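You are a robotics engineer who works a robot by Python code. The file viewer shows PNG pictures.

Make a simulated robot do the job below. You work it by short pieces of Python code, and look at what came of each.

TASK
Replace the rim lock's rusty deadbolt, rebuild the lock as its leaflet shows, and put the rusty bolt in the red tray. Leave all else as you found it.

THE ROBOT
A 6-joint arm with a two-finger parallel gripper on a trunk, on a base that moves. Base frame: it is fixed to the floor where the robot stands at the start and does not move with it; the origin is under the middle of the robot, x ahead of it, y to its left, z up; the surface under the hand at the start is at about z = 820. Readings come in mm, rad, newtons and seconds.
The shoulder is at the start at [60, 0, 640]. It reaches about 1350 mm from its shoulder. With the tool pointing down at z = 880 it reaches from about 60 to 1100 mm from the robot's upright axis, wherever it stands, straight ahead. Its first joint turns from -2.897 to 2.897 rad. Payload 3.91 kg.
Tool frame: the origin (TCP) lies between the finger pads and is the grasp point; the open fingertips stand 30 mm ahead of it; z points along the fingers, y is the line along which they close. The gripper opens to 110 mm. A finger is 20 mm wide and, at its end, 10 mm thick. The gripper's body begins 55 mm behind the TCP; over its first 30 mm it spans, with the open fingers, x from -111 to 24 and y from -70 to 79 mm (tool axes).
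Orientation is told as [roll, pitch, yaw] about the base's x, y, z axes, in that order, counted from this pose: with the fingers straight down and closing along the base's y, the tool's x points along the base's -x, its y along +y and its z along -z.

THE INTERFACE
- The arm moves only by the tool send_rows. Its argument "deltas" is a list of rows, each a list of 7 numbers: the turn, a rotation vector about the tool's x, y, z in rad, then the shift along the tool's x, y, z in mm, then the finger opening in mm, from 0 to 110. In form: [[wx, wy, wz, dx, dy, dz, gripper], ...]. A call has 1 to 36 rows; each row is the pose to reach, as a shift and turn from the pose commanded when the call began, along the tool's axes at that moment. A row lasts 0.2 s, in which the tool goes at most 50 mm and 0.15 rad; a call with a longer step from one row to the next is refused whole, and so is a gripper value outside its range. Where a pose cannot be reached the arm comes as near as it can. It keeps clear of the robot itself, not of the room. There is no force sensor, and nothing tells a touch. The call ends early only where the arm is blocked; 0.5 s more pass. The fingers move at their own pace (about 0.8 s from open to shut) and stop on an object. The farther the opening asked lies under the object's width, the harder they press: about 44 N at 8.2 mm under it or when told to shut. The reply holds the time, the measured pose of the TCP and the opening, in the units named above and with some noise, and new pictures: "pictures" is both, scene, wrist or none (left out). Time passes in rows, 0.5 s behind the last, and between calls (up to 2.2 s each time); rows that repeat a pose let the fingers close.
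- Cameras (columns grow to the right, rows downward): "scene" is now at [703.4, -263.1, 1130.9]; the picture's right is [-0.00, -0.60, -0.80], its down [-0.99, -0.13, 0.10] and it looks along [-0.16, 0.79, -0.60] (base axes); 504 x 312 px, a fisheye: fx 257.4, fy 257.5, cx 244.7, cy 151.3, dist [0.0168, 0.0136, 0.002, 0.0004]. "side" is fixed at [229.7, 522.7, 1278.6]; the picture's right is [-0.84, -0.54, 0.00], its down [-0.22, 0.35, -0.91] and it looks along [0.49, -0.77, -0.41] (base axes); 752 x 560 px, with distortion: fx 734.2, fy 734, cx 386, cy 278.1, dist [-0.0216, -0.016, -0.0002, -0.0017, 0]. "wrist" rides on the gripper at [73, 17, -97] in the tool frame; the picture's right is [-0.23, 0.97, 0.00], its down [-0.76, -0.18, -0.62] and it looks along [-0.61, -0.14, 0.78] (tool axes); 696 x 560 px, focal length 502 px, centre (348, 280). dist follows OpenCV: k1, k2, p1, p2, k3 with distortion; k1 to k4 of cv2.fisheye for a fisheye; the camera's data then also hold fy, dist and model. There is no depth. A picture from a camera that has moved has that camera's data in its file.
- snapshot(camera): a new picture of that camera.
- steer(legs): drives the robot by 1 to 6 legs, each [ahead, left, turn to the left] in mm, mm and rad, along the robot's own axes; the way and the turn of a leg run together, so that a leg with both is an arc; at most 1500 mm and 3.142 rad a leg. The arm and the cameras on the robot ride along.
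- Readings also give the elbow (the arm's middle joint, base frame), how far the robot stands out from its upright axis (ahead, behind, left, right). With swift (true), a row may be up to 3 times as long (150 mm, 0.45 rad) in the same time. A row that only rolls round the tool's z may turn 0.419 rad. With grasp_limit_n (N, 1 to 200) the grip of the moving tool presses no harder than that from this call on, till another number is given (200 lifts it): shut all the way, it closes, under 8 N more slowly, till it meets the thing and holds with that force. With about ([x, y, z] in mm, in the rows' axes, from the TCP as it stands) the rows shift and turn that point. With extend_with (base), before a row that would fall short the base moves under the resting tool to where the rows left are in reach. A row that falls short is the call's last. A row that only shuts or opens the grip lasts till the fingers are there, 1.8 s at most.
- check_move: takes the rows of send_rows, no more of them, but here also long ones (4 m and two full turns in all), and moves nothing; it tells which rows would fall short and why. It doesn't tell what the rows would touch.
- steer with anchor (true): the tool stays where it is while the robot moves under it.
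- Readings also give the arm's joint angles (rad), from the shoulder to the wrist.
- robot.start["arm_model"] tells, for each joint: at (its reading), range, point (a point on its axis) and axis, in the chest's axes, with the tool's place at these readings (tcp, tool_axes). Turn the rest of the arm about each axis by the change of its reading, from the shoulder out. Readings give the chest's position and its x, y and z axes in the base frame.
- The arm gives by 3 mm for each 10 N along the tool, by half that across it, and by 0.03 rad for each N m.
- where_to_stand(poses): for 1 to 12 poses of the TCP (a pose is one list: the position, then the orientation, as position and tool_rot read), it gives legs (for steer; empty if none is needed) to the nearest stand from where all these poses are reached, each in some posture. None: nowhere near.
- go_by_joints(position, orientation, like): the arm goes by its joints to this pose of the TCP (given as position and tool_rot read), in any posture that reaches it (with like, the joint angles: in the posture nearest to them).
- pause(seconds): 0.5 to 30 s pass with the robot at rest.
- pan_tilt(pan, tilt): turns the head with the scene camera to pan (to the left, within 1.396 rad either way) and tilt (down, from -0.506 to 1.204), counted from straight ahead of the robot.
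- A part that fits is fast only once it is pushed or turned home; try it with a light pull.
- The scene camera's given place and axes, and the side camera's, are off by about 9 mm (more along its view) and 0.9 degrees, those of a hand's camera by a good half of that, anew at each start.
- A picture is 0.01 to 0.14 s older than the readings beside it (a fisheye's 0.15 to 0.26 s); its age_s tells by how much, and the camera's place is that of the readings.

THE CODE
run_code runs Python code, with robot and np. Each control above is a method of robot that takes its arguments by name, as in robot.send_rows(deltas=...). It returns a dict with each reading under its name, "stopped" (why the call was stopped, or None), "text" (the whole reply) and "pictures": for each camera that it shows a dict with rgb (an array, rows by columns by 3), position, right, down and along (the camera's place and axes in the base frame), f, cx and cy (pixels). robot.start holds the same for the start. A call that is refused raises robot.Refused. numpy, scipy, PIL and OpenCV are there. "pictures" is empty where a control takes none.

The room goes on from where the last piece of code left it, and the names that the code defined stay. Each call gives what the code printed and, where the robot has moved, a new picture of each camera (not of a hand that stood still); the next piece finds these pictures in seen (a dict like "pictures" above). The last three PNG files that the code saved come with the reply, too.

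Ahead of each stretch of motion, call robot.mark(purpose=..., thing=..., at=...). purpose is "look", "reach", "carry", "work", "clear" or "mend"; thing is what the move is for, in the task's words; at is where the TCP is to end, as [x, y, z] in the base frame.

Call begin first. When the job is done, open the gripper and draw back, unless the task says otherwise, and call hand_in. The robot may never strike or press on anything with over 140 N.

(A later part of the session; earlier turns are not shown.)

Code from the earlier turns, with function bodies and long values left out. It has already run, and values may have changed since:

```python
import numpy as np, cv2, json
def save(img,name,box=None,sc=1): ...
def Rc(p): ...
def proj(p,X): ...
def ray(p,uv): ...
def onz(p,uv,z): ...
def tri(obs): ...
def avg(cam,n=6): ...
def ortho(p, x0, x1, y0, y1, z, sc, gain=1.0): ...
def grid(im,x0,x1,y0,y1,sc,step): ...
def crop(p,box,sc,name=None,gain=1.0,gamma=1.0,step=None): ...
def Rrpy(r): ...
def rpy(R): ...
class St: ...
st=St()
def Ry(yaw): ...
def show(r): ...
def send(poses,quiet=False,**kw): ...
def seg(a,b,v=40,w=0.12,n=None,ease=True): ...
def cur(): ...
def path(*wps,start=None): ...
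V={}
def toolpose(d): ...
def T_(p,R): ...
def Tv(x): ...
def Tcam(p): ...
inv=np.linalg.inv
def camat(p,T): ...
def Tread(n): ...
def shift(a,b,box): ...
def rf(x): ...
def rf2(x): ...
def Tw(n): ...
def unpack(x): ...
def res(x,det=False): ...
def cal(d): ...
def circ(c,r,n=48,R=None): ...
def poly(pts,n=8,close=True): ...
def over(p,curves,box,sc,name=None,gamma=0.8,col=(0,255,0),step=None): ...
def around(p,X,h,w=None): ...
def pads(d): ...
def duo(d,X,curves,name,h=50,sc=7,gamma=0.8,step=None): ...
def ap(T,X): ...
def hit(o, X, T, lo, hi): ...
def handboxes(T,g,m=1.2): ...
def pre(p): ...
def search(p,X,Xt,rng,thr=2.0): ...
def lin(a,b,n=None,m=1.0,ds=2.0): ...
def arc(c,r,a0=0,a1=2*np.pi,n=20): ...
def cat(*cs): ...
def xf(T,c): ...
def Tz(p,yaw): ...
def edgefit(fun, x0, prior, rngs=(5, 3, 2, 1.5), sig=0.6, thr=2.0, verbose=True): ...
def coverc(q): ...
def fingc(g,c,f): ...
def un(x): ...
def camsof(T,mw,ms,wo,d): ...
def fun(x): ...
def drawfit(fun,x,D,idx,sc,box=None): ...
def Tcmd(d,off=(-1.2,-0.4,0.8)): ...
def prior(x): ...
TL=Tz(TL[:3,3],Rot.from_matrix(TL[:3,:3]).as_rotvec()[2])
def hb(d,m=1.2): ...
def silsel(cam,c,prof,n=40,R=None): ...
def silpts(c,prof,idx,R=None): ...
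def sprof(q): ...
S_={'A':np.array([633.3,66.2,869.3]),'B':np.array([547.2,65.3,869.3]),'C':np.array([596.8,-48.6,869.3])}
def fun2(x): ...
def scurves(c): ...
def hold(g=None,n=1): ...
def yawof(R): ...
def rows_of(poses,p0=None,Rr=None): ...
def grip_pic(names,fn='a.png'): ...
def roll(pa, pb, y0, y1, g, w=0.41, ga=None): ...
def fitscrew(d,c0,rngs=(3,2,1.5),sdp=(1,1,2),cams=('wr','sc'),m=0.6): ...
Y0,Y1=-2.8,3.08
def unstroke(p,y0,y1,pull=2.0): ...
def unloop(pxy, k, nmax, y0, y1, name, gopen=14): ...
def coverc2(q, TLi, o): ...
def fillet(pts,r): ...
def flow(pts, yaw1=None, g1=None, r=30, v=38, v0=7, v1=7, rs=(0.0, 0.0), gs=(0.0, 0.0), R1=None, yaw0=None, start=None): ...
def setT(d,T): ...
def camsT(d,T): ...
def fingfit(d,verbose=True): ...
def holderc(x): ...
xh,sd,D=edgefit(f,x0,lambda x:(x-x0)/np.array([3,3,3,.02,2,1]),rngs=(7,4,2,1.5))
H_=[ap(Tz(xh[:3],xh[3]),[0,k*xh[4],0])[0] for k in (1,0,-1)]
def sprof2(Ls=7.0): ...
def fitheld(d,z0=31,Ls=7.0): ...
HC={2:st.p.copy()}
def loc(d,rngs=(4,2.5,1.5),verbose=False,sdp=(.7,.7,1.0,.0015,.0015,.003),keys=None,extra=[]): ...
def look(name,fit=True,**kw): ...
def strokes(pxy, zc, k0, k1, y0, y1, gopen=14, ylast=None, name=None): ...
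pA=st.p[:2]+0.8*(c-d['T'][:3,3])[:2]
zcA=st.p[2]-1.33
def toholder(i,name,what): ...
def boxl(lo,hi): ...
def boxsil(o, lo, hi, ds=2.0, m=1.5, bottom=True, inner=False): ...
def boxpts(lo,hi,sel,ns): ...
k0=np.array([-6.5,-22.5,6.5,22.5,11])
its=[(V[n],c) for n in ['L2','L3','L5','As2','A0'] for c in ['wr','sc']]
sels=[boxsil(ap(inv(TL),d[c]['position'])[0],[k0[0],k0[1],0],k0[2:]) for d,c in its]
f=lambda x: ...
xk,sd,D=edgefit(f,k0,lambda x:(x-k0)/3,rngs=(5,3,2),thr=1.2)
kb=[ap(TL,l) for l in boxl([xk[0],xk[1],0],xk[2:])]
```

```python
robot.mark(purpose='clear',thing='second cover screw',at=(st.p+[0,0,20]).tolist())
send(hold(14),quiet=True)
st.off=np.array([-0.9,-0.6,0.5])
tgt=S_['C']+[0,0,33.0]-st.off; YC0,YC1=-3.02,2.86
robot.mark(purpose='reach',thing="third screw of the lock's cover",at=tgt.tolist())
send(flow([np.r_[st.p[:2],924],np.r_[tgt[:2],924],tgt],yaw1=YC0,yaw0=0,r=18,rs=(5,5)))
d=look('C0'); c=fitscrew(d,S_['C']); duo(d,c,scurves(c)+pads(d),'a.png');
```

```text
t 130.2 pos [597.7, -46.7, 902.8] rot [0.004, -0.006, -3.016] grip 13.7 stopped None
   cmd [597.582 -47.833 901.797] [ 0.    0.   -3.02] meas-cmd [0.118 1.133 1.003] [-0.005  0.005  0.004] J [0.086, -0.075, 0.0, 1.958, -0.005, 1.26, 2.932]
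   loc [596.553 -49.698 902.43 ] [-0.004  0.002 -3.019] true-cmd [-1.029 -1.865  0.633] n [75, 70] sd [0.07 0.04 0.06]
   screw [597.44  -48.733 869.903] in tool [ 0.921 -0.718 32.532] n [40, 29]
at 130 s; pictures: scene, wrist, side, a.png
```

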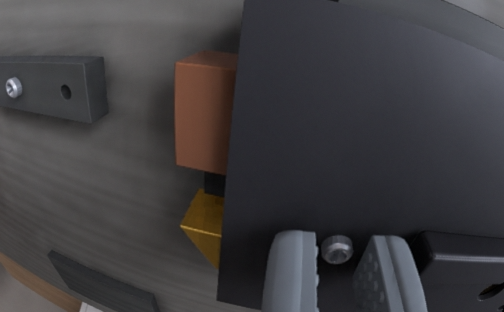

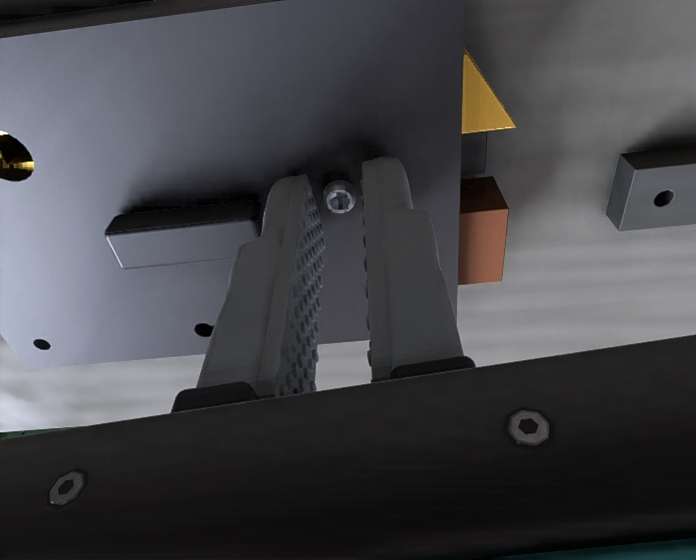

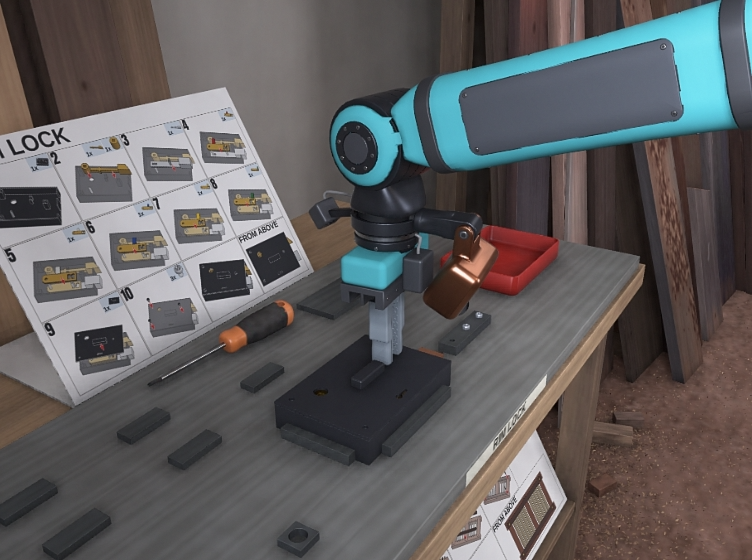

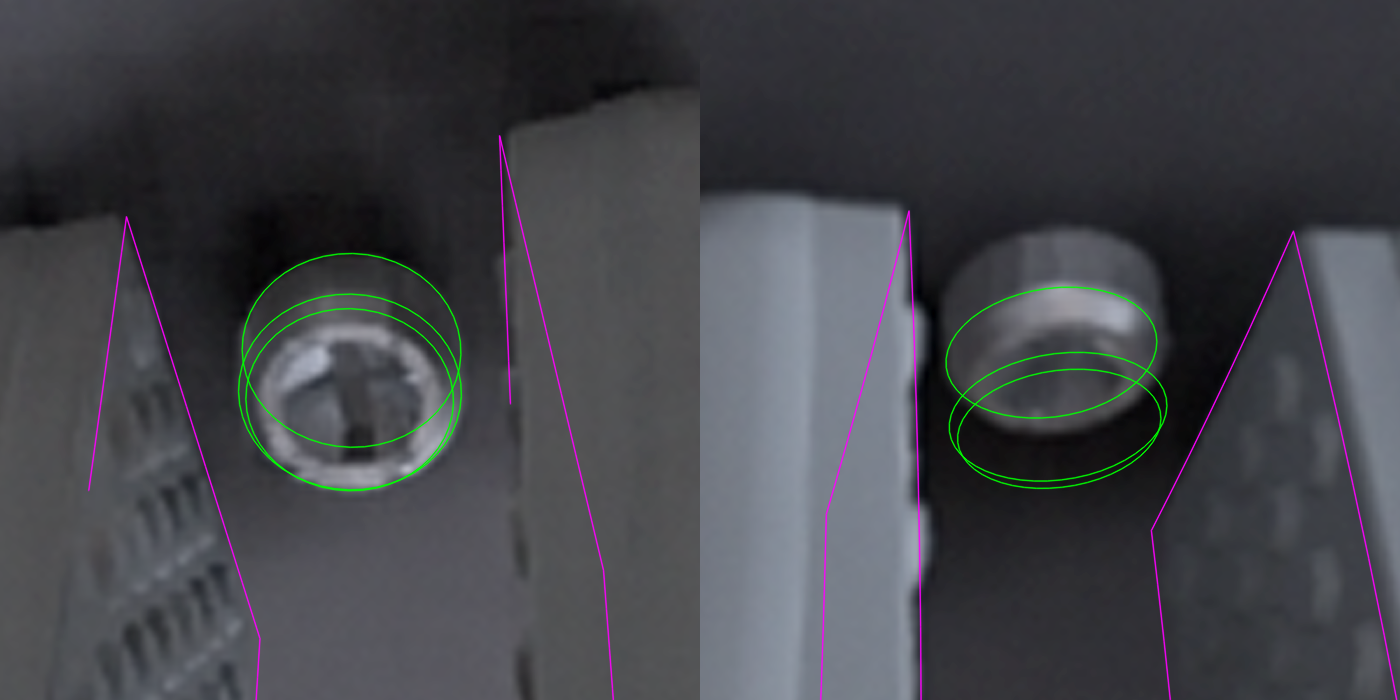

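```python
d=look('C0b'); print(d['scene']['age_s'],V['C0']['scene']['age_s'],shift(V['C0']['scene'],d['scene'],(170,45,240,180)),shift(V['C0']['wrist'],d['wrist'],(450,170,520,290)))
if np.abs(shift(V['C0']['scene'],d['scene'],(170,45,240,180))[0]).max()<0.5:
    st.last=robot.pause(seconds=0.5); show(st.last); d=look('C0b'); print(shift(V['C0']['scene'],d['scene'],(170,45,240,180)),shift(V['C0']['wrist'],d['wrist'],(450,170,520,290)))
c=fitscrew(d,S_['C']); duo(d,c,scurves(c)+pads(d),'a.png');
```

```text
loc [596.568 -49.687 902.444] [-0.004  0.002 -3.019] true-cmd [-1.014 -1.854  0.647] n [75, 69] sd [0.07 0.04 0.07]
0.194 0.194 (array([-0.004,  0.003]), 1.0) (array([ 0.003, -0.003]), 1.0)
t 130.7 pos [597.6, -46.8, 902.6] rot [0.003, -0.005, -3.014] grip 13.7 stopped None
   cmd [597.582 -47.833 901.797] [ 0.    0.   -3.02] meas-cmd [0.018 1.033 0.803] [-0.004  0.005  0.006] J [0.086, -0.075, 0.0, 1.958, -0.005, 1.26, 2.93]
   loc [596.434 -49.757 902.031] [-0.004  0.002 -3.019] true-cmd [-1.148 -1.925  0.234] n [76, 80] sd [0.08 0.04 0.06]
(array([-2.62 ,  3.476]), 0.991) (array([-0.051,  0.331]), 1.0)
   screw [596.692 -48.632 868.599] in tool [ 0.339 -0.965 33.437] n [42, 44]
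at 131 s; pictures: scene, wrist, side, a.png
```

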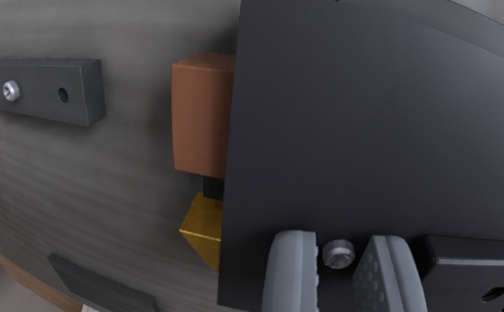

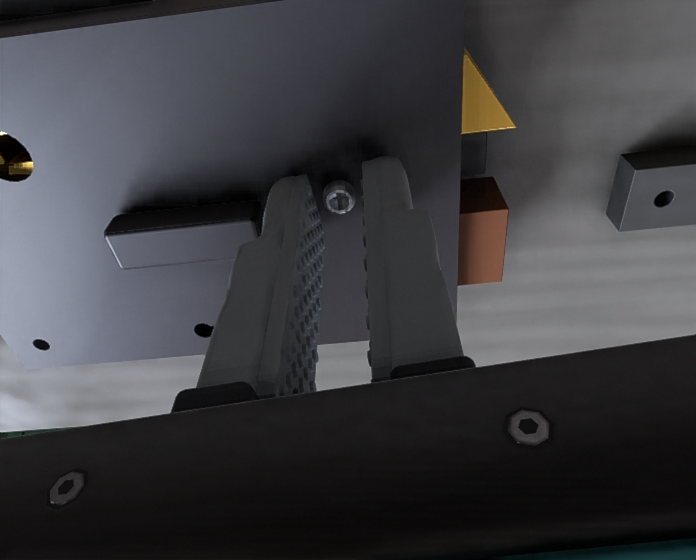

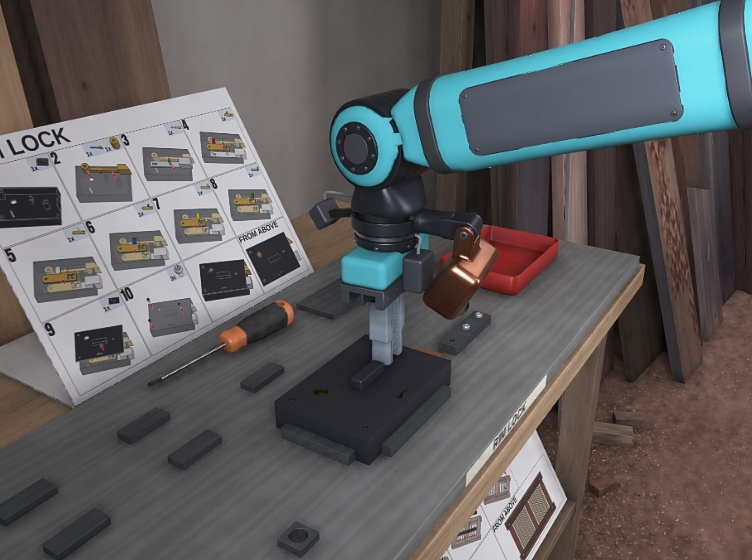

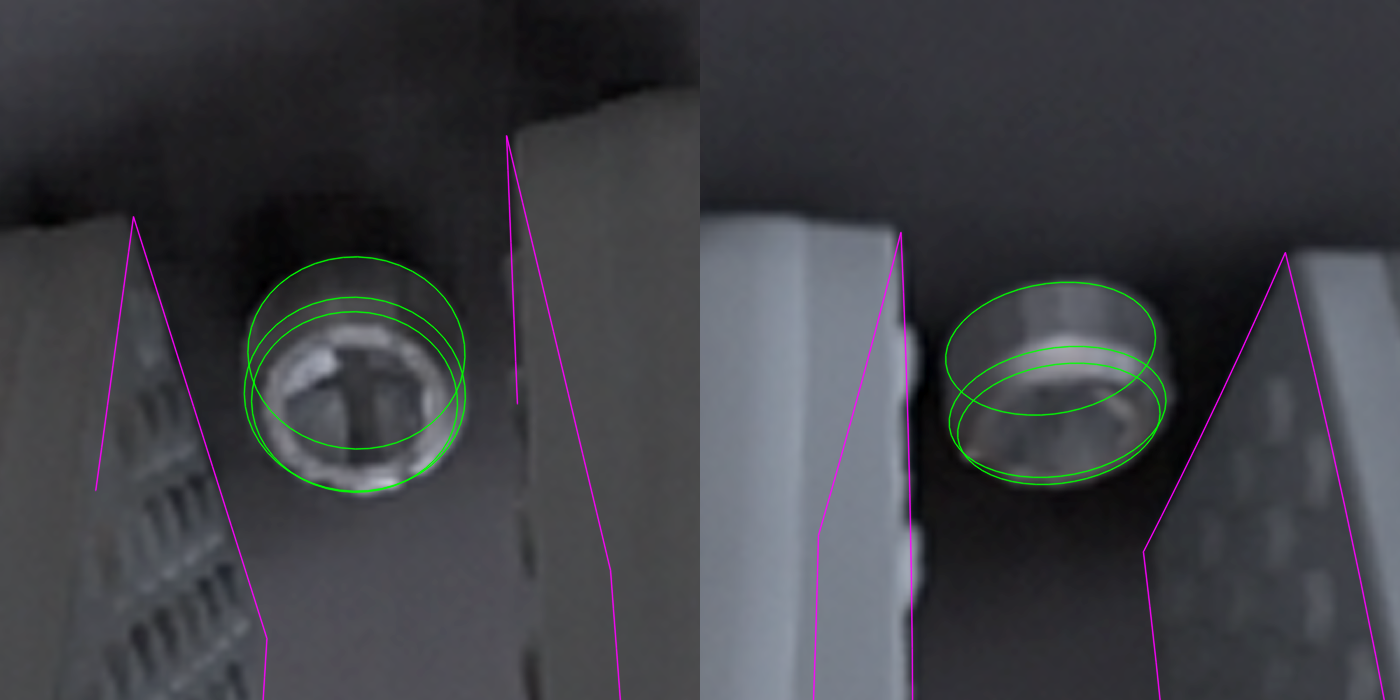

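```python
pC=st.p[:2]+0.8*(c-d['T'][:3,3])[:2]; zcC=st.p[2]-1.3
robot.mark(purpose='work',thing="third screw of the lock's cover",at=[*pC,zcC])
strokes(pC,zcC,0,2,YC0,YC1,gopen=13,name='Cs')
grip_pic(['Cs1','Cs2'])
for n in ['Cs1','Cs2']: d=V[n]; loc(d); fitscrew(d,ap(d['T'],[0.1,0,31.9])[0],m=-0.8)
```

```text
t 135.5 pos [596.7, -45.9, 903.1] rot [0.0, 0.0, 2.859] grip 7.2 stopped None
   cmd [597.789 -46.932 901.297] [0.   0.   2.86] meas-cmd [-1.089  1.032  1.803] [ 0.     0.    -0.001] J [0.087, -0.075, 0.0, 1.96, 0.002, 1.255, -2.948]
t 144.0 pos [595.2, -46.3, 903.6] rot [-0.004, -0.002, 2.863] grip 7.1 stopped None
   cmd [597.789 -46.932 901.897] [0.   0.   2.86] meas-cmd [-2.589  0.632  1.703] [0.004 0.001 0.003] J [0.087, -0.075, 0.0, 1.958, 0.003, 1.26, -2.95]
   loc [596.651 -48.462 901.89 ] [-0.001  0.003  2.861] true-cmd [-1.138 -1.529  0.593] n [38, 98] sd [0.07 0.07 0.04]
   screw [596.888 -48.286 869.673] in tool [ 0.067 -0.198 32.218] n [27, 26]
   loc [596.287 -48.487 902.603] [-0.002  0.001  2.862] true-cmd [-1.502 -1.555  0.706] n [42, 94] sd [0.07 0.06 0.04]
   screw [596.776 -48.322 870.425] in tool [ 0.39  -0.222 32.179] n [27, 26]
at 144 s; pictures: scene, wrist, side, a.png
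```

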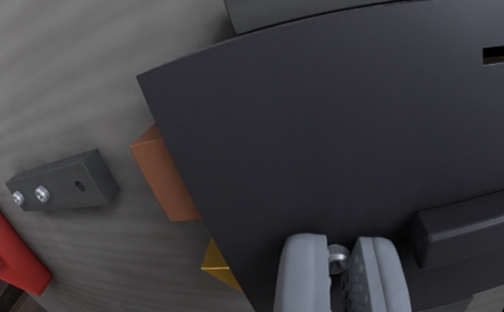

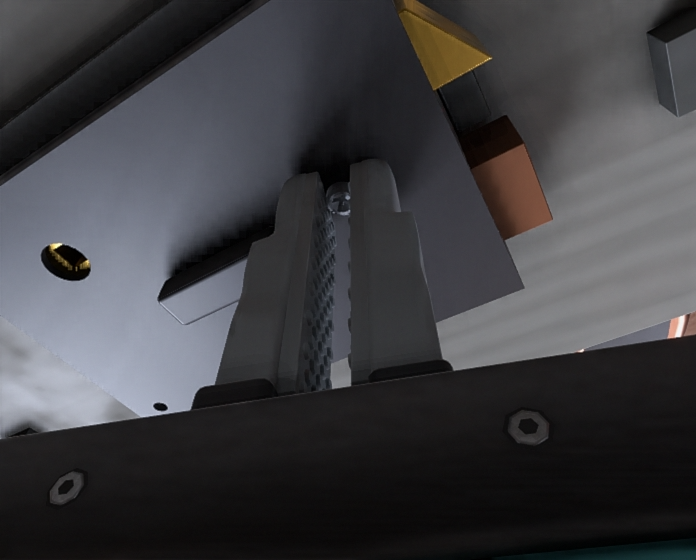

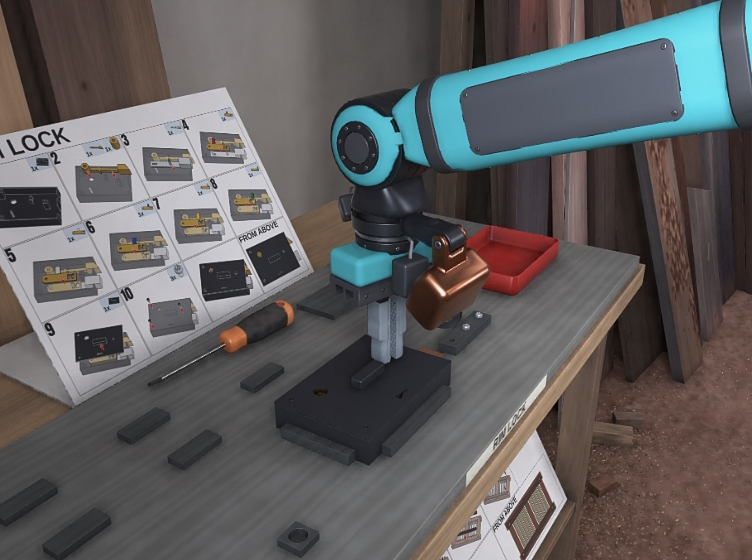

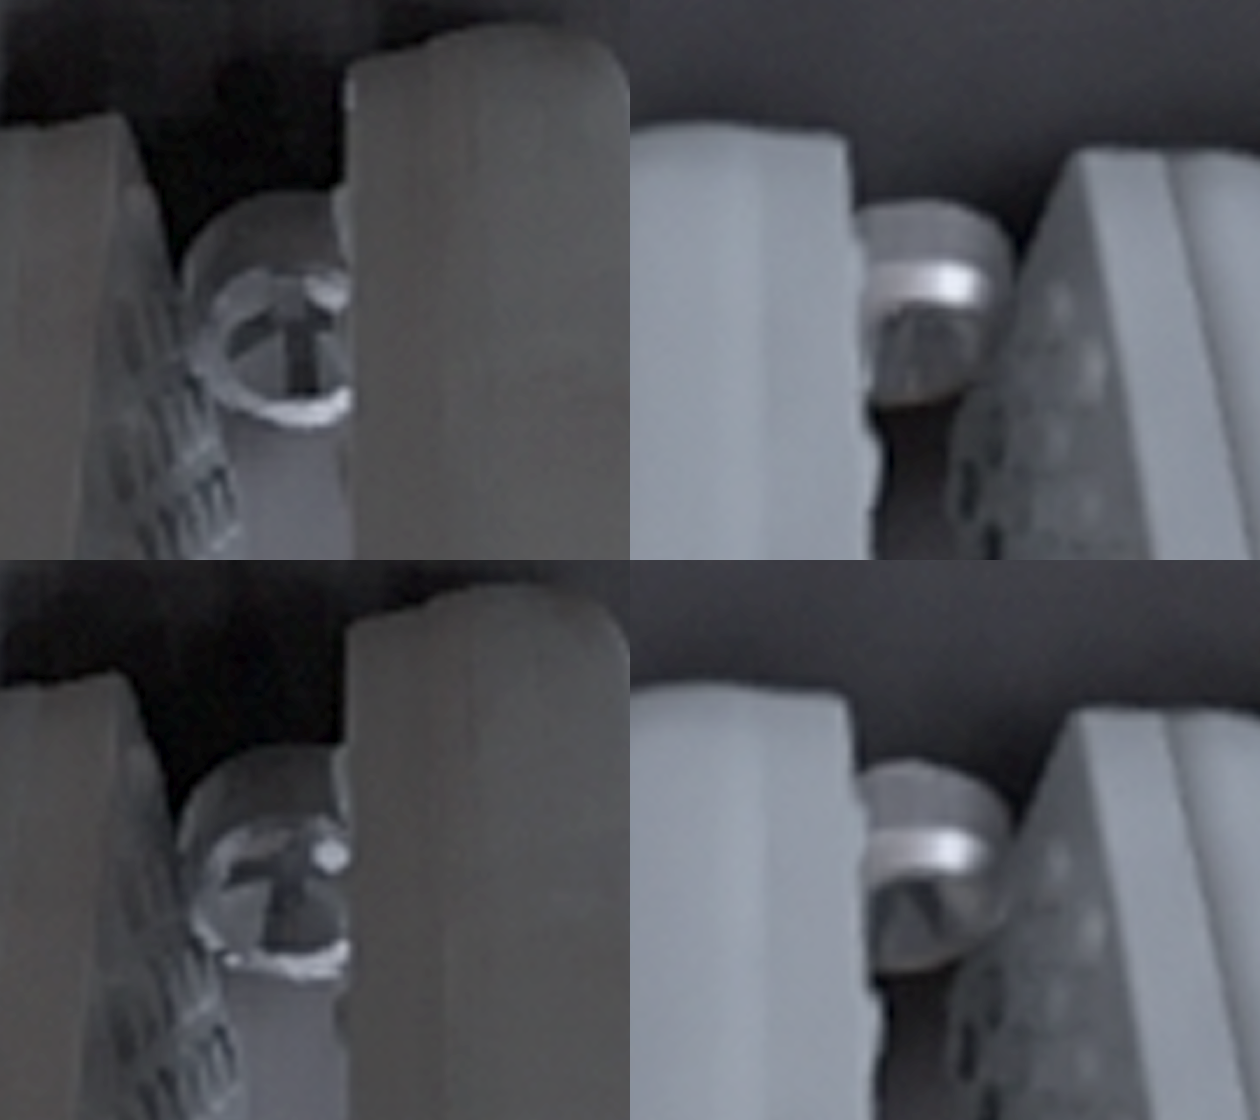

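```python
pC=pC+[0.25,0.1]
strokes(pC,zcC,2,6,YC0,YC1,gopen=13,ylast=0.0,name='Cs')
grip_pic(['Cs5','Cs6'])
for n in ['Cs5','Cs6']: d=V[n]; loc(d); fitscrew(d,ap(d['T'],[0.1,0,30.8])[0],m=-0.8)
```

```text
t 152.7 pos [595.7, -46.2, 901.4] rot [0.0, -0.002, 2.858] grip 7.8 stopped None
   cmd [598.039 -46.832 901.897] [0.   0.   2.86] meas-cmd [-2.339  0.632 -0.497] [ 0.001  0.002 -0.002] J [0.086, -0.077, 0.0, 1.96, 0.0, 1.255, -2.944]
t 161.1 pos [597.3, -46.4, 903.7] rot [0.001, 0.004, 2.865] grip 7.8 stopped None
   cmd [598.039 -46.832 902.347] [0.   0.   2.86] meas-cmd [-0.739  0.432  1.353] [-0.002 -0.004  0.005] J [0.084, -0.079, 0.0, 1.96, -0.003, 1.251, -2.95]
t 169.3 pos [597.4, -46.5, 904.2] rot [-0.001, 0.001, 2.861] grip 7.8 stopped None
   cmd [598.039 -46.832 903.097] [0.   0.   2.86] meas-cmd [-0.639  0.332  1.103] [ 0.001 -0.001  0.001] J [0.086, -0.077, 0.0, 1.958, 0.002, 1.257, -2.946]
t 176.3 pos [596.4, -45.9, 908.6] rot [-0.003, 0.002, 0.001] grip 7.8 stopped None
   cmd [598.039 -46.832 905.847] [0. 0. 0.] meas-cmd [-1.639  0.932  2.753] [-0.003  0.002  0.001] J [0.082, -0.077, 0.0, 1.951, -0.003, 1.267, -0.084]
   loc [596.811 -46.773 903.981] [0.002 0.    2.861] true-cmd [-1.228  0.059  0.884] n [16, 84] sd [0.11 0.12 0.06]
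   screw [597.02  -46.769 873.085] in tool [ 0.197 -0.112 30.896] n [30, 25]
   loc [596.868 -48.493 907.03 ] [-0.002  0.004 -0.001] true-cmd [-1.171 -1.661  1.182] n [77, 116] sd [0.07 0.06 0.05]
   screw [596.606 -48.564 876.302] in tool [ 0.14  -0.021 30.729] n [28, 23]
at 176 s; pictures: scene, wrist, side, a.png
```

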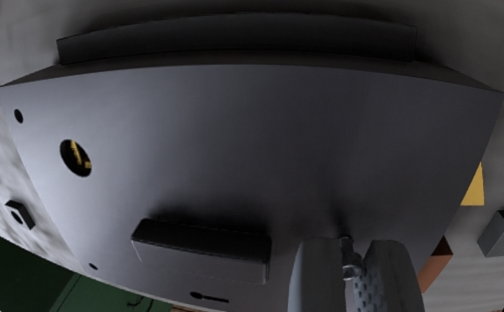

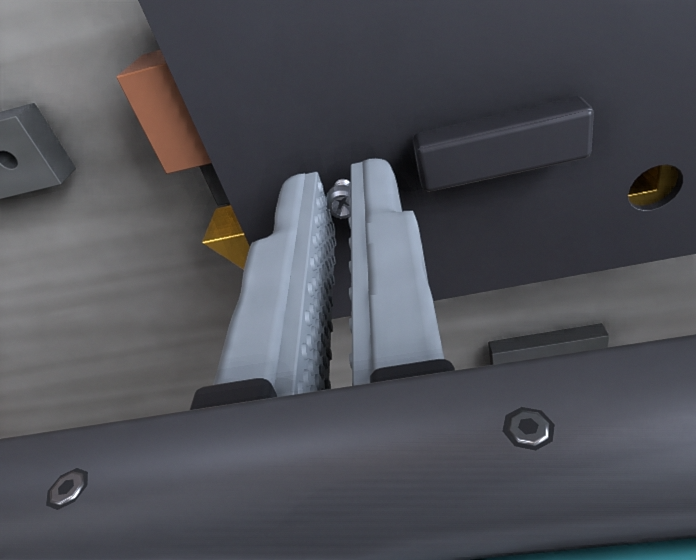

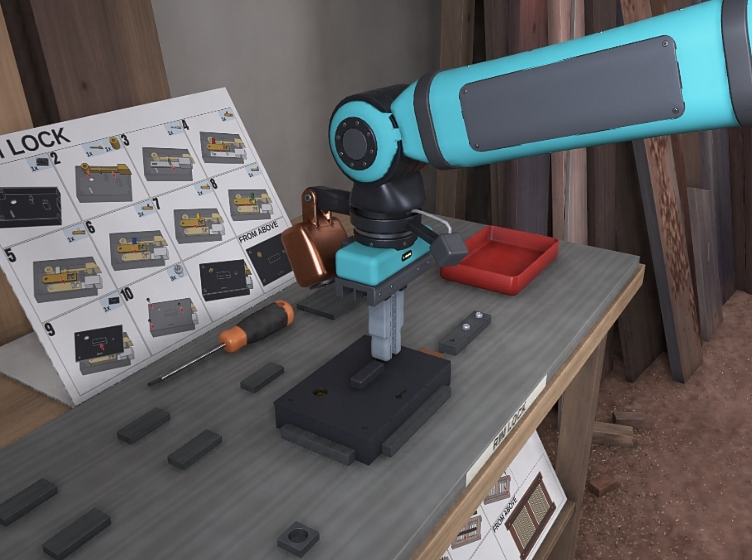

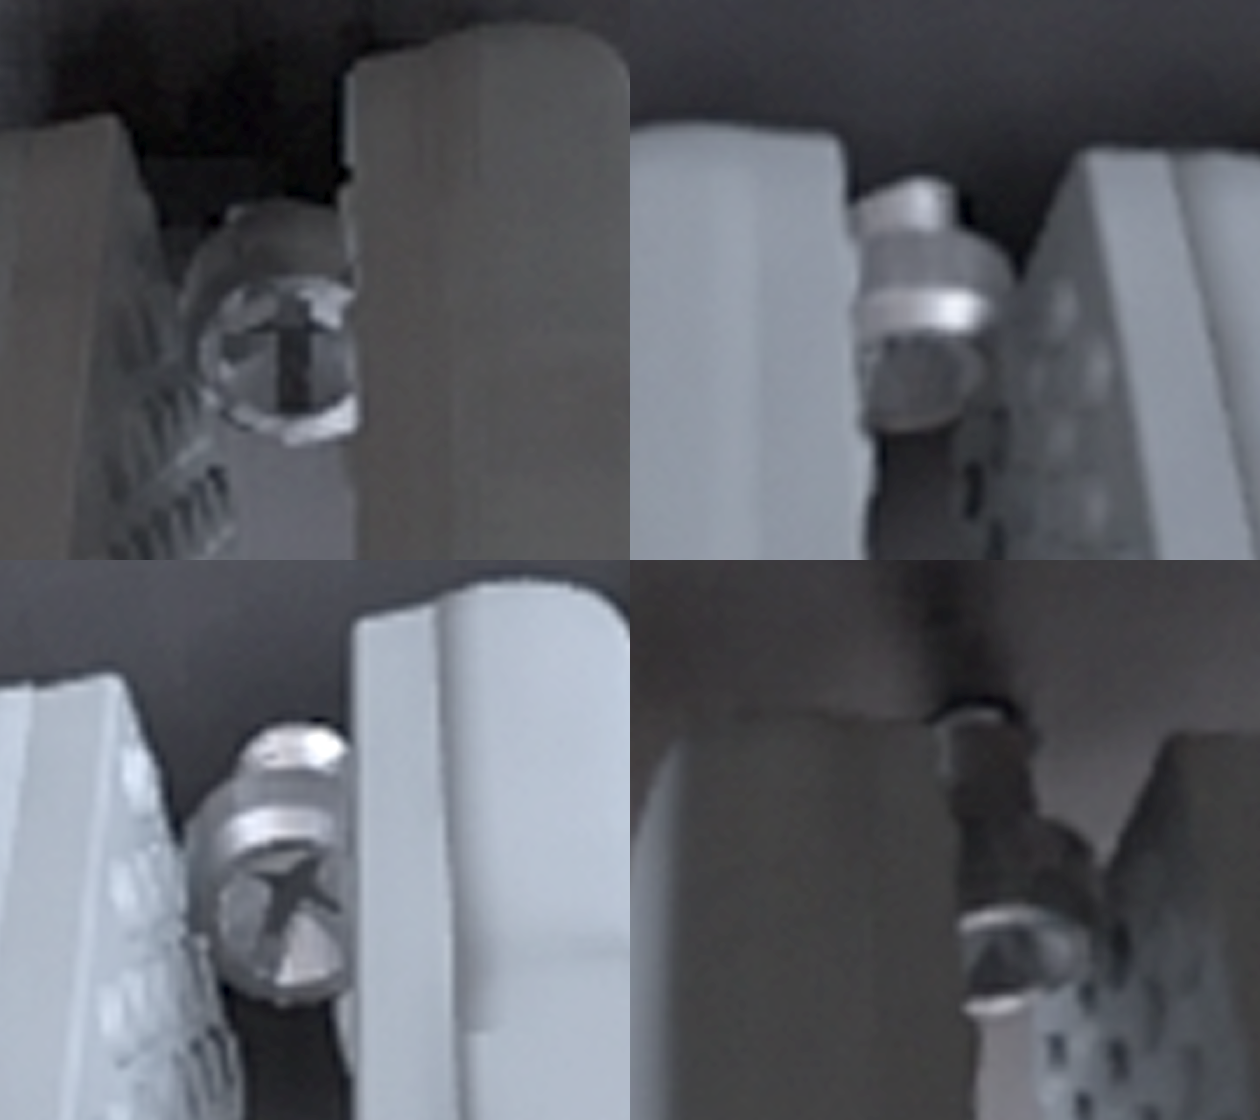

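```python
def toholder(i,name,what):
    tgt=np.r_[HC[1][:2]+(H_[i]-H_[1])[:2]+[0.3,0],H_[i][2]+42.5-0.7]
    robot.mark(purpose='carry',thing=what+', to the screw holder',at=(H_[i]+[0,0,32]).tolist())
    ps=flow([np.r_[st.p[:2],926],np.r_[tgt[:2],926],tgt],yaw1=0.0,r=15); send(ps+ps[-1:])
    d=look(name+'a',keys=['holder'],extra=[(T_(st.p+st.off,st.R),(-4.8,-4.8,26),(4.8,4.8,31)),(T_(st.p+st.off,st.R),(-3,-3,26),(3,3,38.5))]+[(T_(H_[j],np.eye(3)),(-5,-5,-1),(5,5,4)) for j in range(i+1,3)])
    tip,cv_=fitheld(d)
    duo(d,H_[i]+[0,0,5],[circ(h,xh[5]) for h in H_]+cv_,'a.png',h=40,sc=9,gamma=0.7)
    dxy=(H_[i]-tip)[:2]; print('correction',dxy); assert np.abs(dxy).max()<1.6
    zo=d['T'][2,3]-st.p[2]
    p1=np.r_[st.p[:2]+dxy,st.p[2]-2.0]; p2=np.r_[p1[:2],H_[i][2]+32.4-zo]
    send(path((p1,None,None,dict(n=1)),(p2,None,None,dict(n=3)))); HC[i]=st.p.copy()
    look(name+'b',fit=False); grip_pic([name+'a',name+'b'],'b.png')
toholder(0,'H1','third cover screw')
```

```text
t 178.7 pos [572.5, -150.3, 894.2] rot [-0.003, 0.002, 0.001] grip 7.8 stopped None
   cmd [ 574.623 -151.445  892.066] [0. 0. 0.] meas-cmd [-2.123  1.145  2.134] [-0.003  0.002  0.001] J [0.283, -0.079, 0.0, 1.979, -0.003, 1.239, -0.283]
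   loc [ 573.547 -151.902  893.511] [-0.     0.001 -0.002] true-cmd [-1.075 -0.457  1.445] n [6, 16] sd [0.11 0.1  0.11]
   held [ 0.175 -0.02  30.91  -0.013 -0.006  7.362] tip tool [ 0.134  0.078 38.272] tip [ 573.374 -151.823  855.239] [28, 17, 23, 12]
correction [ 0.122 -0.314]
t 179.8 pos [574.4, -150.0, 882.7] rot [-0.003, 0.002, 0.001] grip 7.8 stopped None
   cmd [ 574.745 -151.758  881.221] [0. 0. 0.] meas-cmd [-0.345  1.758  1.479] [-0.003  0.002  0.001] J [0.284, -0.072, 0.0, 1.993, -0.003, 1.22, -0.284]
at 180 s; pictures: scene, wrist, side, a.png, b.png
```

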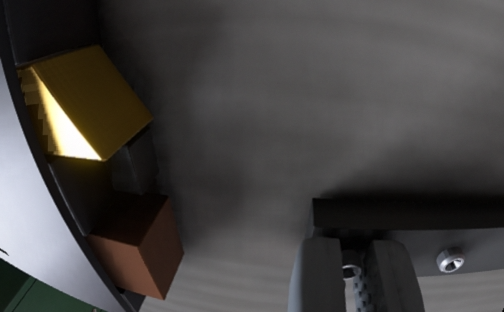

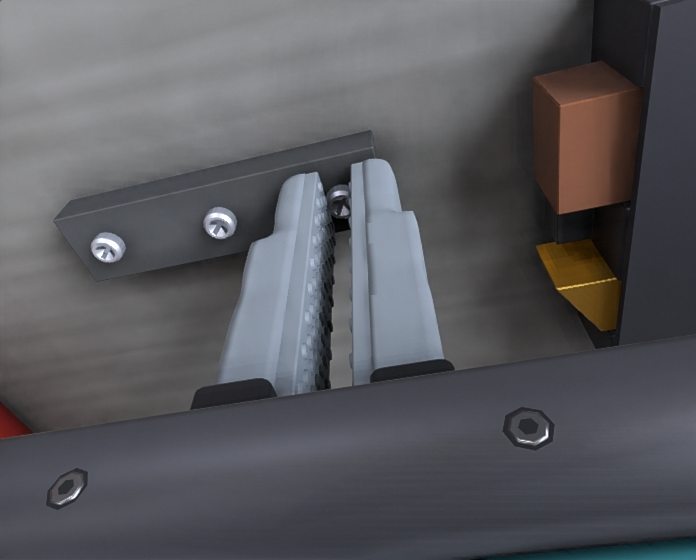

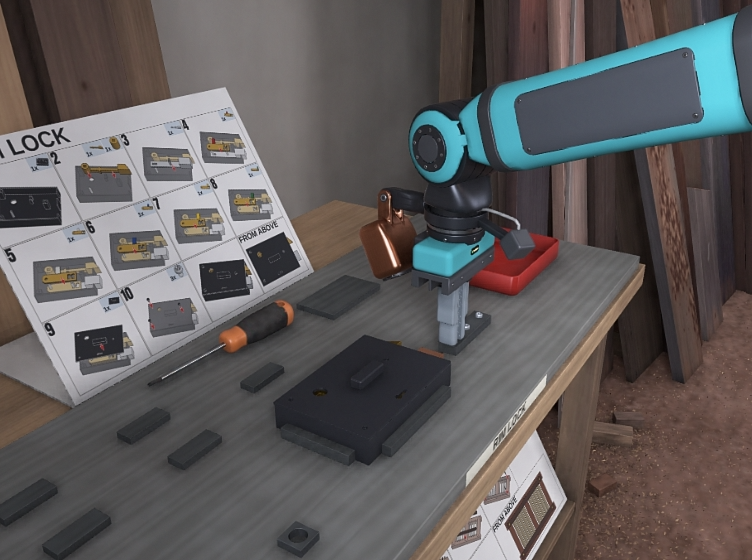

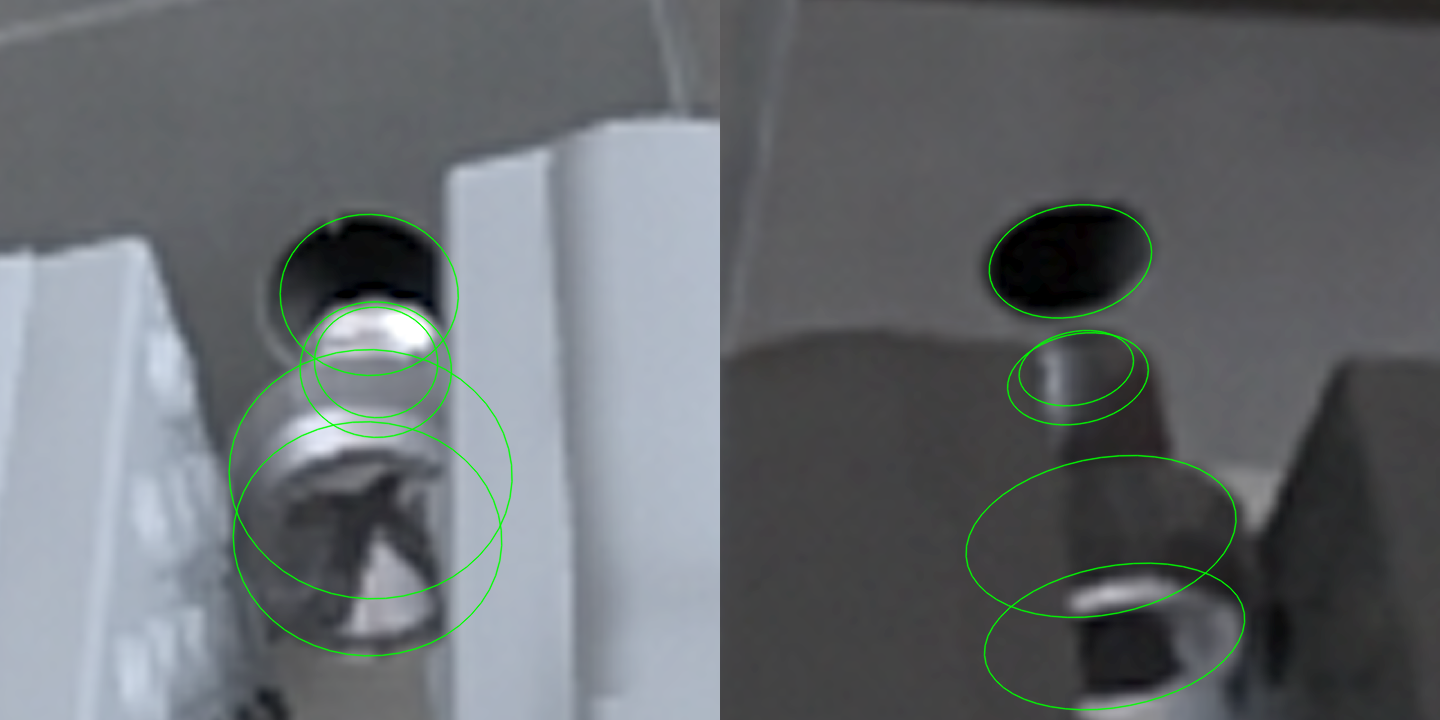

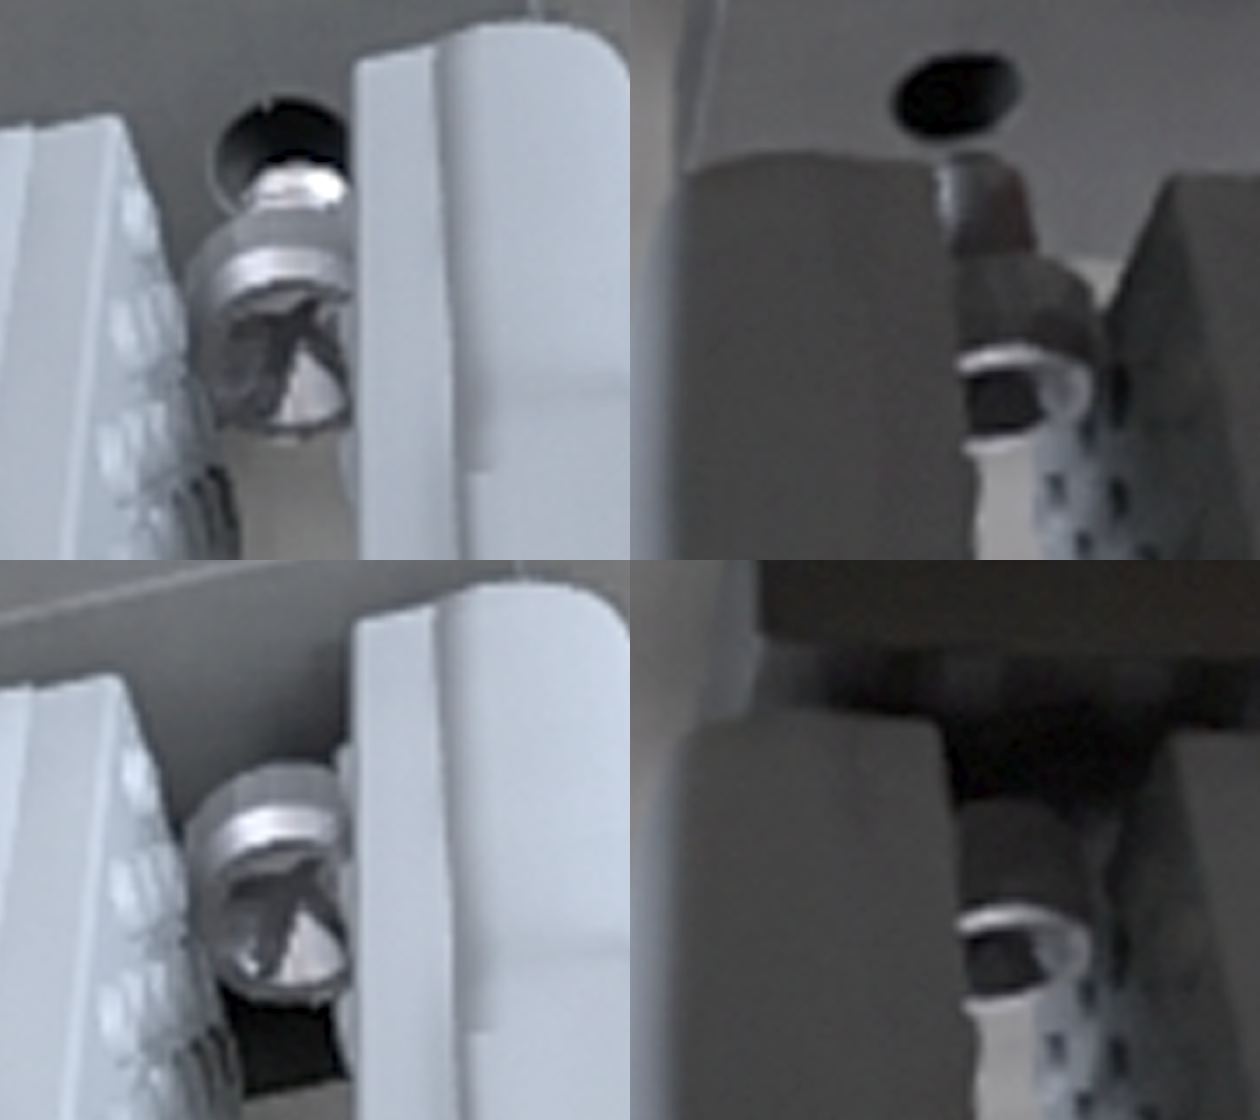

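```python
for n in ['L3','L5']: fingfit(V[n],False)
# boxes in the lock frame TL: (x0,y0,x1,y1,top)
def tolock(x,y): return ap(inv(TL),[x,y,0])[0][:2]
BX={'fn':[-65.5,-56,-55.7,56,-20],'ff':[55.7,-56,65.5,56,-20],'fl':[-38.5,80.7,38.5,90.5,-20]}
for k,(x,y,sx,sy) in dict(p1=(706,43,20,49),p2=(674,173,20,49),p3=(745,174,20,49),p4=(673,304,20,49),p5=(743,305,20,49),pc=(735,-137,62,112)).items():
    a=tolock(x,y); BX[k]=[a[0],a[1]-sy,a[0]+sx,a[1],-24]
zm=-32.0
def bl(k): b=BX[k]; return [ap(TL,l) for l in boxl([b[0],b[1],zm],b[2:])]
allb=sum([bl(k) for k in BX],[])+[ap(TL,l) for l in boxl([-55,-80,zm],[55,80,0])]
over(V['L3']['sc'],allb,(0,0,504,312),3,'a.png'); over(V['As6']['wr'],allb,(0,0,696,400),2,'b.png'); over(V['L2']['wr'],allb,(0,0,696,420),2,'c.png');
```

```text
at 180 s; pictures: a.png, b.png, c.png
```

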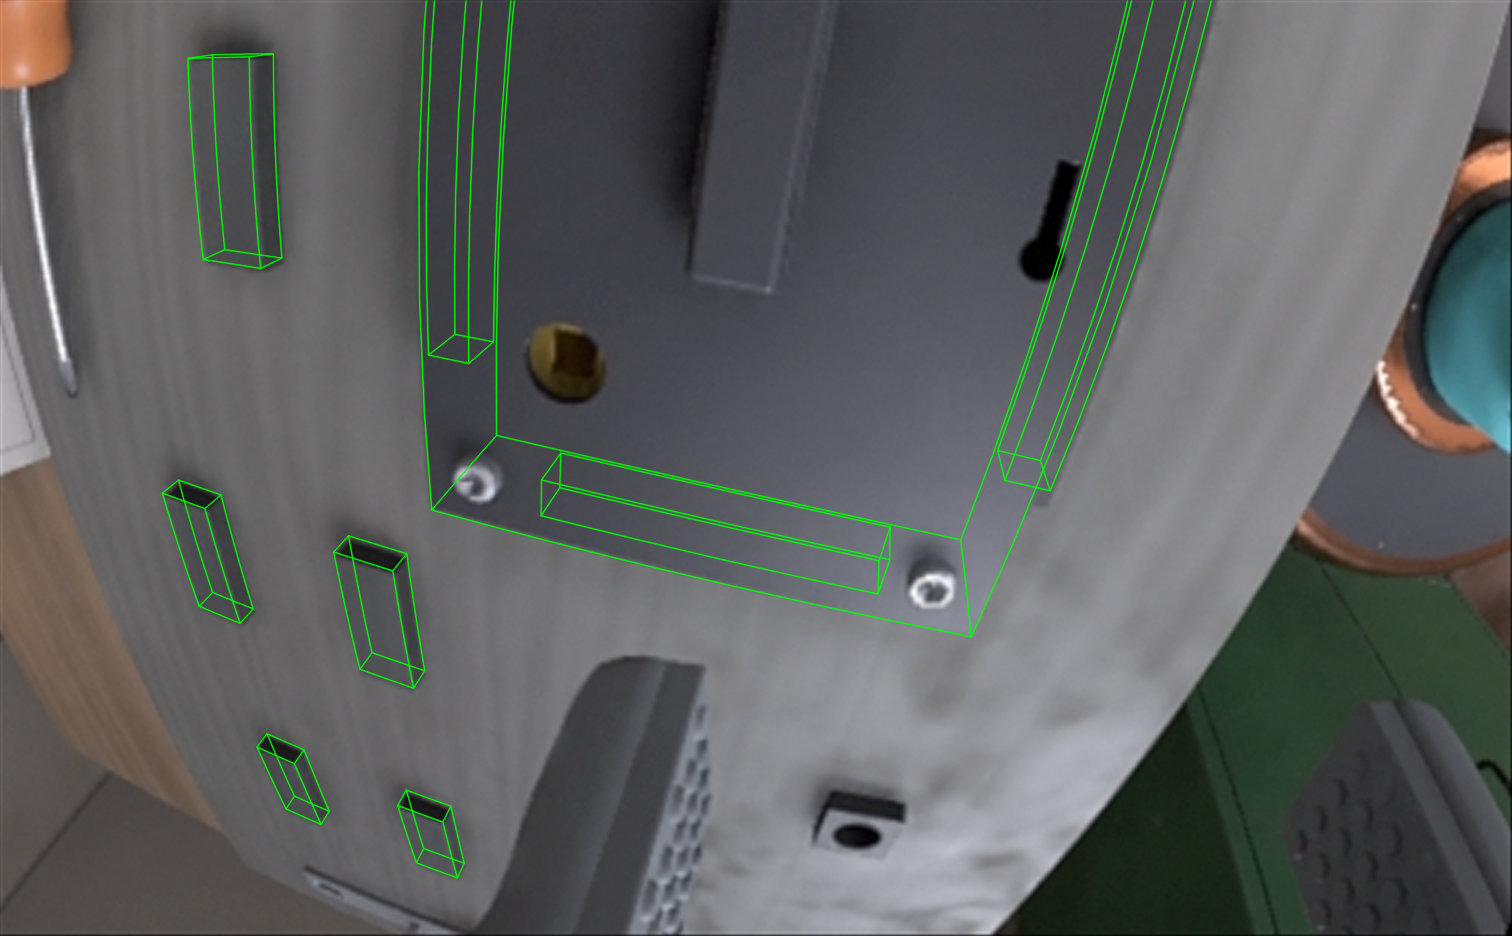

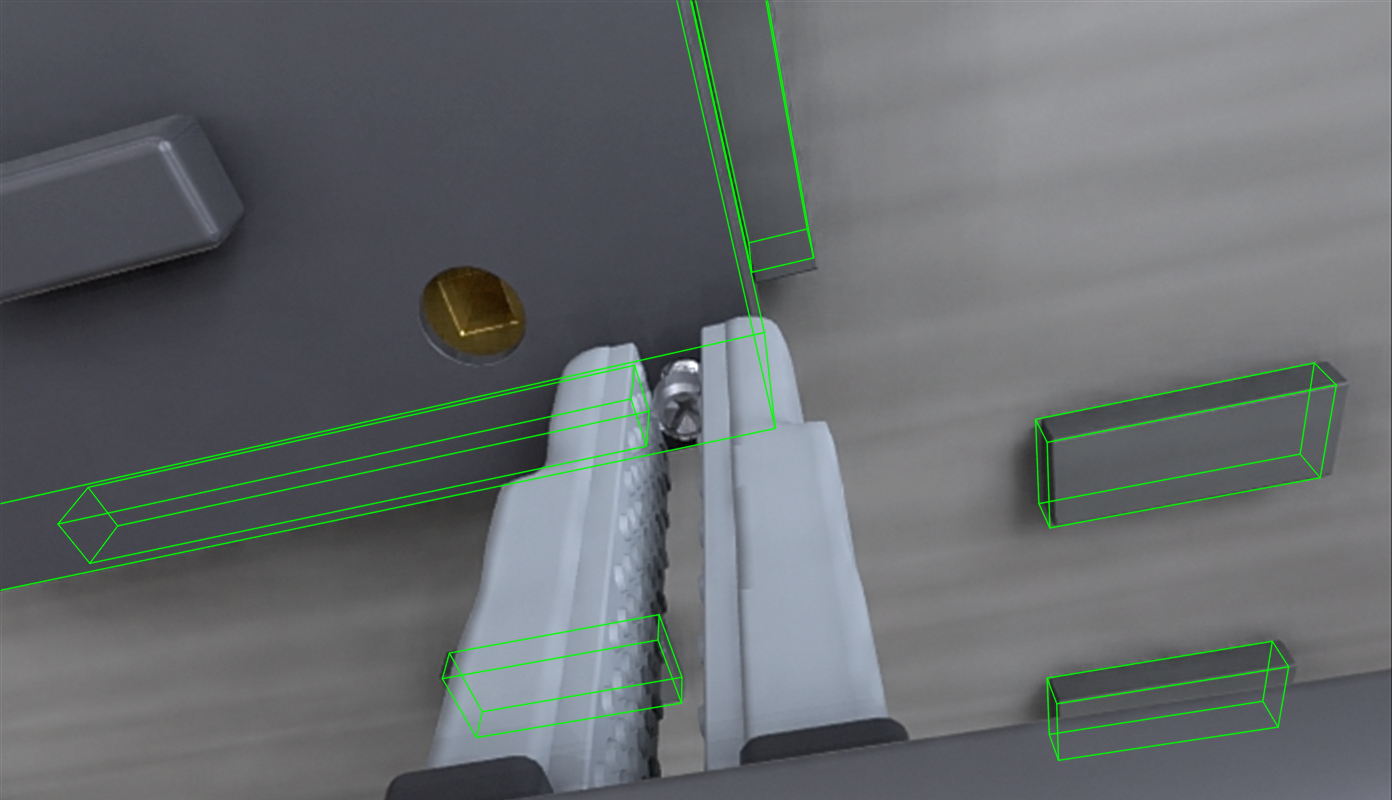

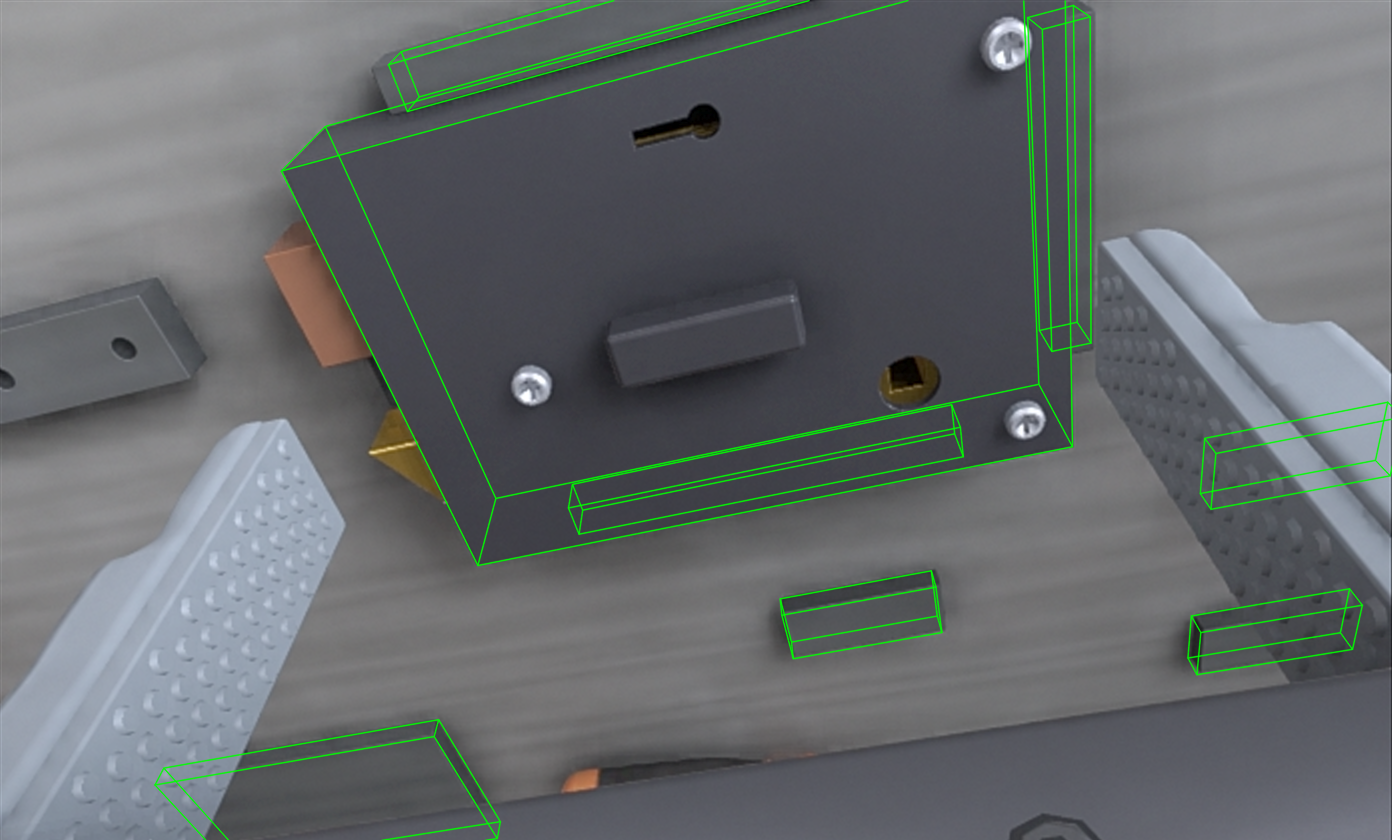

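```python
BX['fn'][1]=BX['ff'][1]=-60; BX['fn'][3]=BX['ff'][3]=60; BX['fl'][0]=-40; BX['fl'][2]=40
for k in ['p2','p3','p4','p5']: BX[k][1]+=1; BX[k][3]+=1.5
CASE=(TL,(-55,-80,-33),(55,80,0))
def occl(skip=None): return [(TL,(b[0],b[1],zm),b[2:]) for k,b in BX.items() if k!=skip]
its=[(V[n],c) for n in ['L2','L3','L5','B4','B5','A0','As2','As6','C0b','Cs2','Cs6'] for c in ['wr','sc']]
zs=[]
for k in BX:
    b0=np.array(BX[k]+[zm],float)
    use=[]
    for d,c in its:
        sl=boxsil(ap(inv(TL),d[c]['position'])[0],[b0[0],b0[1],zm],b0[2:5])
        ns=tuple(int(np.clip((h-l)/4,3,20)) for l,h in zip([b0[0],b0[1],zm],b0[2:5]))
        X=ap(TL,boxpts([b0[0],b0[1],zm],b0[2:5],sl,ns)[0]); uv=proj(d[c],X); H,W=d[c]['rgb'].shape[:2]
        if ((uv[:,0]>0)&(uv[:,0]<W)&(uv[:,1]>0)&(uv[:,1]<H)&((X-d[c]['position'])@d[c]['along']>0)).sum()>5: use.append((d,c,sl,ns))
    f=lambda x:[(d[c],xf(TL,boxpts([x[0],x[1],x[5]],x[2:5],sl,ns)),hb(d,2)+[CASE]) for d,c,sl,ns in use]
    x,sd,D=edgefit(f,b0,lambda x:(x-b0)/np.array([2,2,2,2,1.5,0.3]),rngs=(4,2.5,1.5),thr=1.5,verbose=False)
    print(k,x,sd.round(2),'centre',ap(TL,[(x[0]+x[2])/2,(x[1]+x[3])/2,x[4]])[0],'size',x[2]-x[0],x[3]-x[1]); BX[k]=list(x[:5]); zs.append(x[5])
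```

```text
fn [-66.009 -60.048 -56.109  60.14  -19.39  -31.598] [0.04 0.12 0.05 0.07 0.1  0.15] centre [530.259  -3.163 849.907] size 9.900141926496055 120.18722877950313
ff [ 55.841 -60.622  65.899  59.541 -18.971 -31.796] [0.03 0.28 0.04 0.07 0.14 0.19] centre [652.188  -2.524 850.326] size 10.058522019142643 120.16358226938175
fl [-39.266  80.634  40.082  90.6   -17.432 -32.142] [0.12 0.05 0.2  0.04 0.16 0.24] centre [590.863  83.022 851.865] size 79.34821709803353 9.965724049806369
p1 [114.158  -4.036 133.171  45.728 -22.898 -31.234] [0.1  0.1  0.25 0.08 0.16 0.11] centre [714.765  19.494 846.399] size 19.01313022834485 49.764393198393805
p2 [ 83.862 126.338 103.158 176.301 -23.027 -31.129] [0.04 0.08 0.05 0.09 0.1  0.09] centre [683.299 149.657 846.271] size 19.29532524974212 49.963247312288075
p3 [154.986 127.043 175.072 176.703 -24.21  -31.988] [0.38 0.25 0.54 0.55 0.4  0.26] centre [754.809 150.93  845.088] size 20.085527107252062 49.66010154893263
p4 [ 85.617 259.383 104.911 307.258 -23.724 -31.879] [0.49 0.76 0.51 2.   0.78 0.27] centre [683.726 281.669 845.573] size 19.29453170402371 47.87502052817973
p5 [155.625 258.755 175.475 308.141 -24.027 -31.895] [0.45 0.77 0.61 1.01 0.45 0.27] centre [754.007 282.503 845.27 ] size 19.849657065545188 49.386344525372635
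pc [ 140.956 -243.205  201.092 -136.006  -23.405  -31.335] [0.24 0.55 0.4  0.22 0.16 0.14] centre [ 764.238 -190.472  845.892] size 60.13604774945995 107.1989210620834
at 180 s; pictures: none, as the robot has not moved
```

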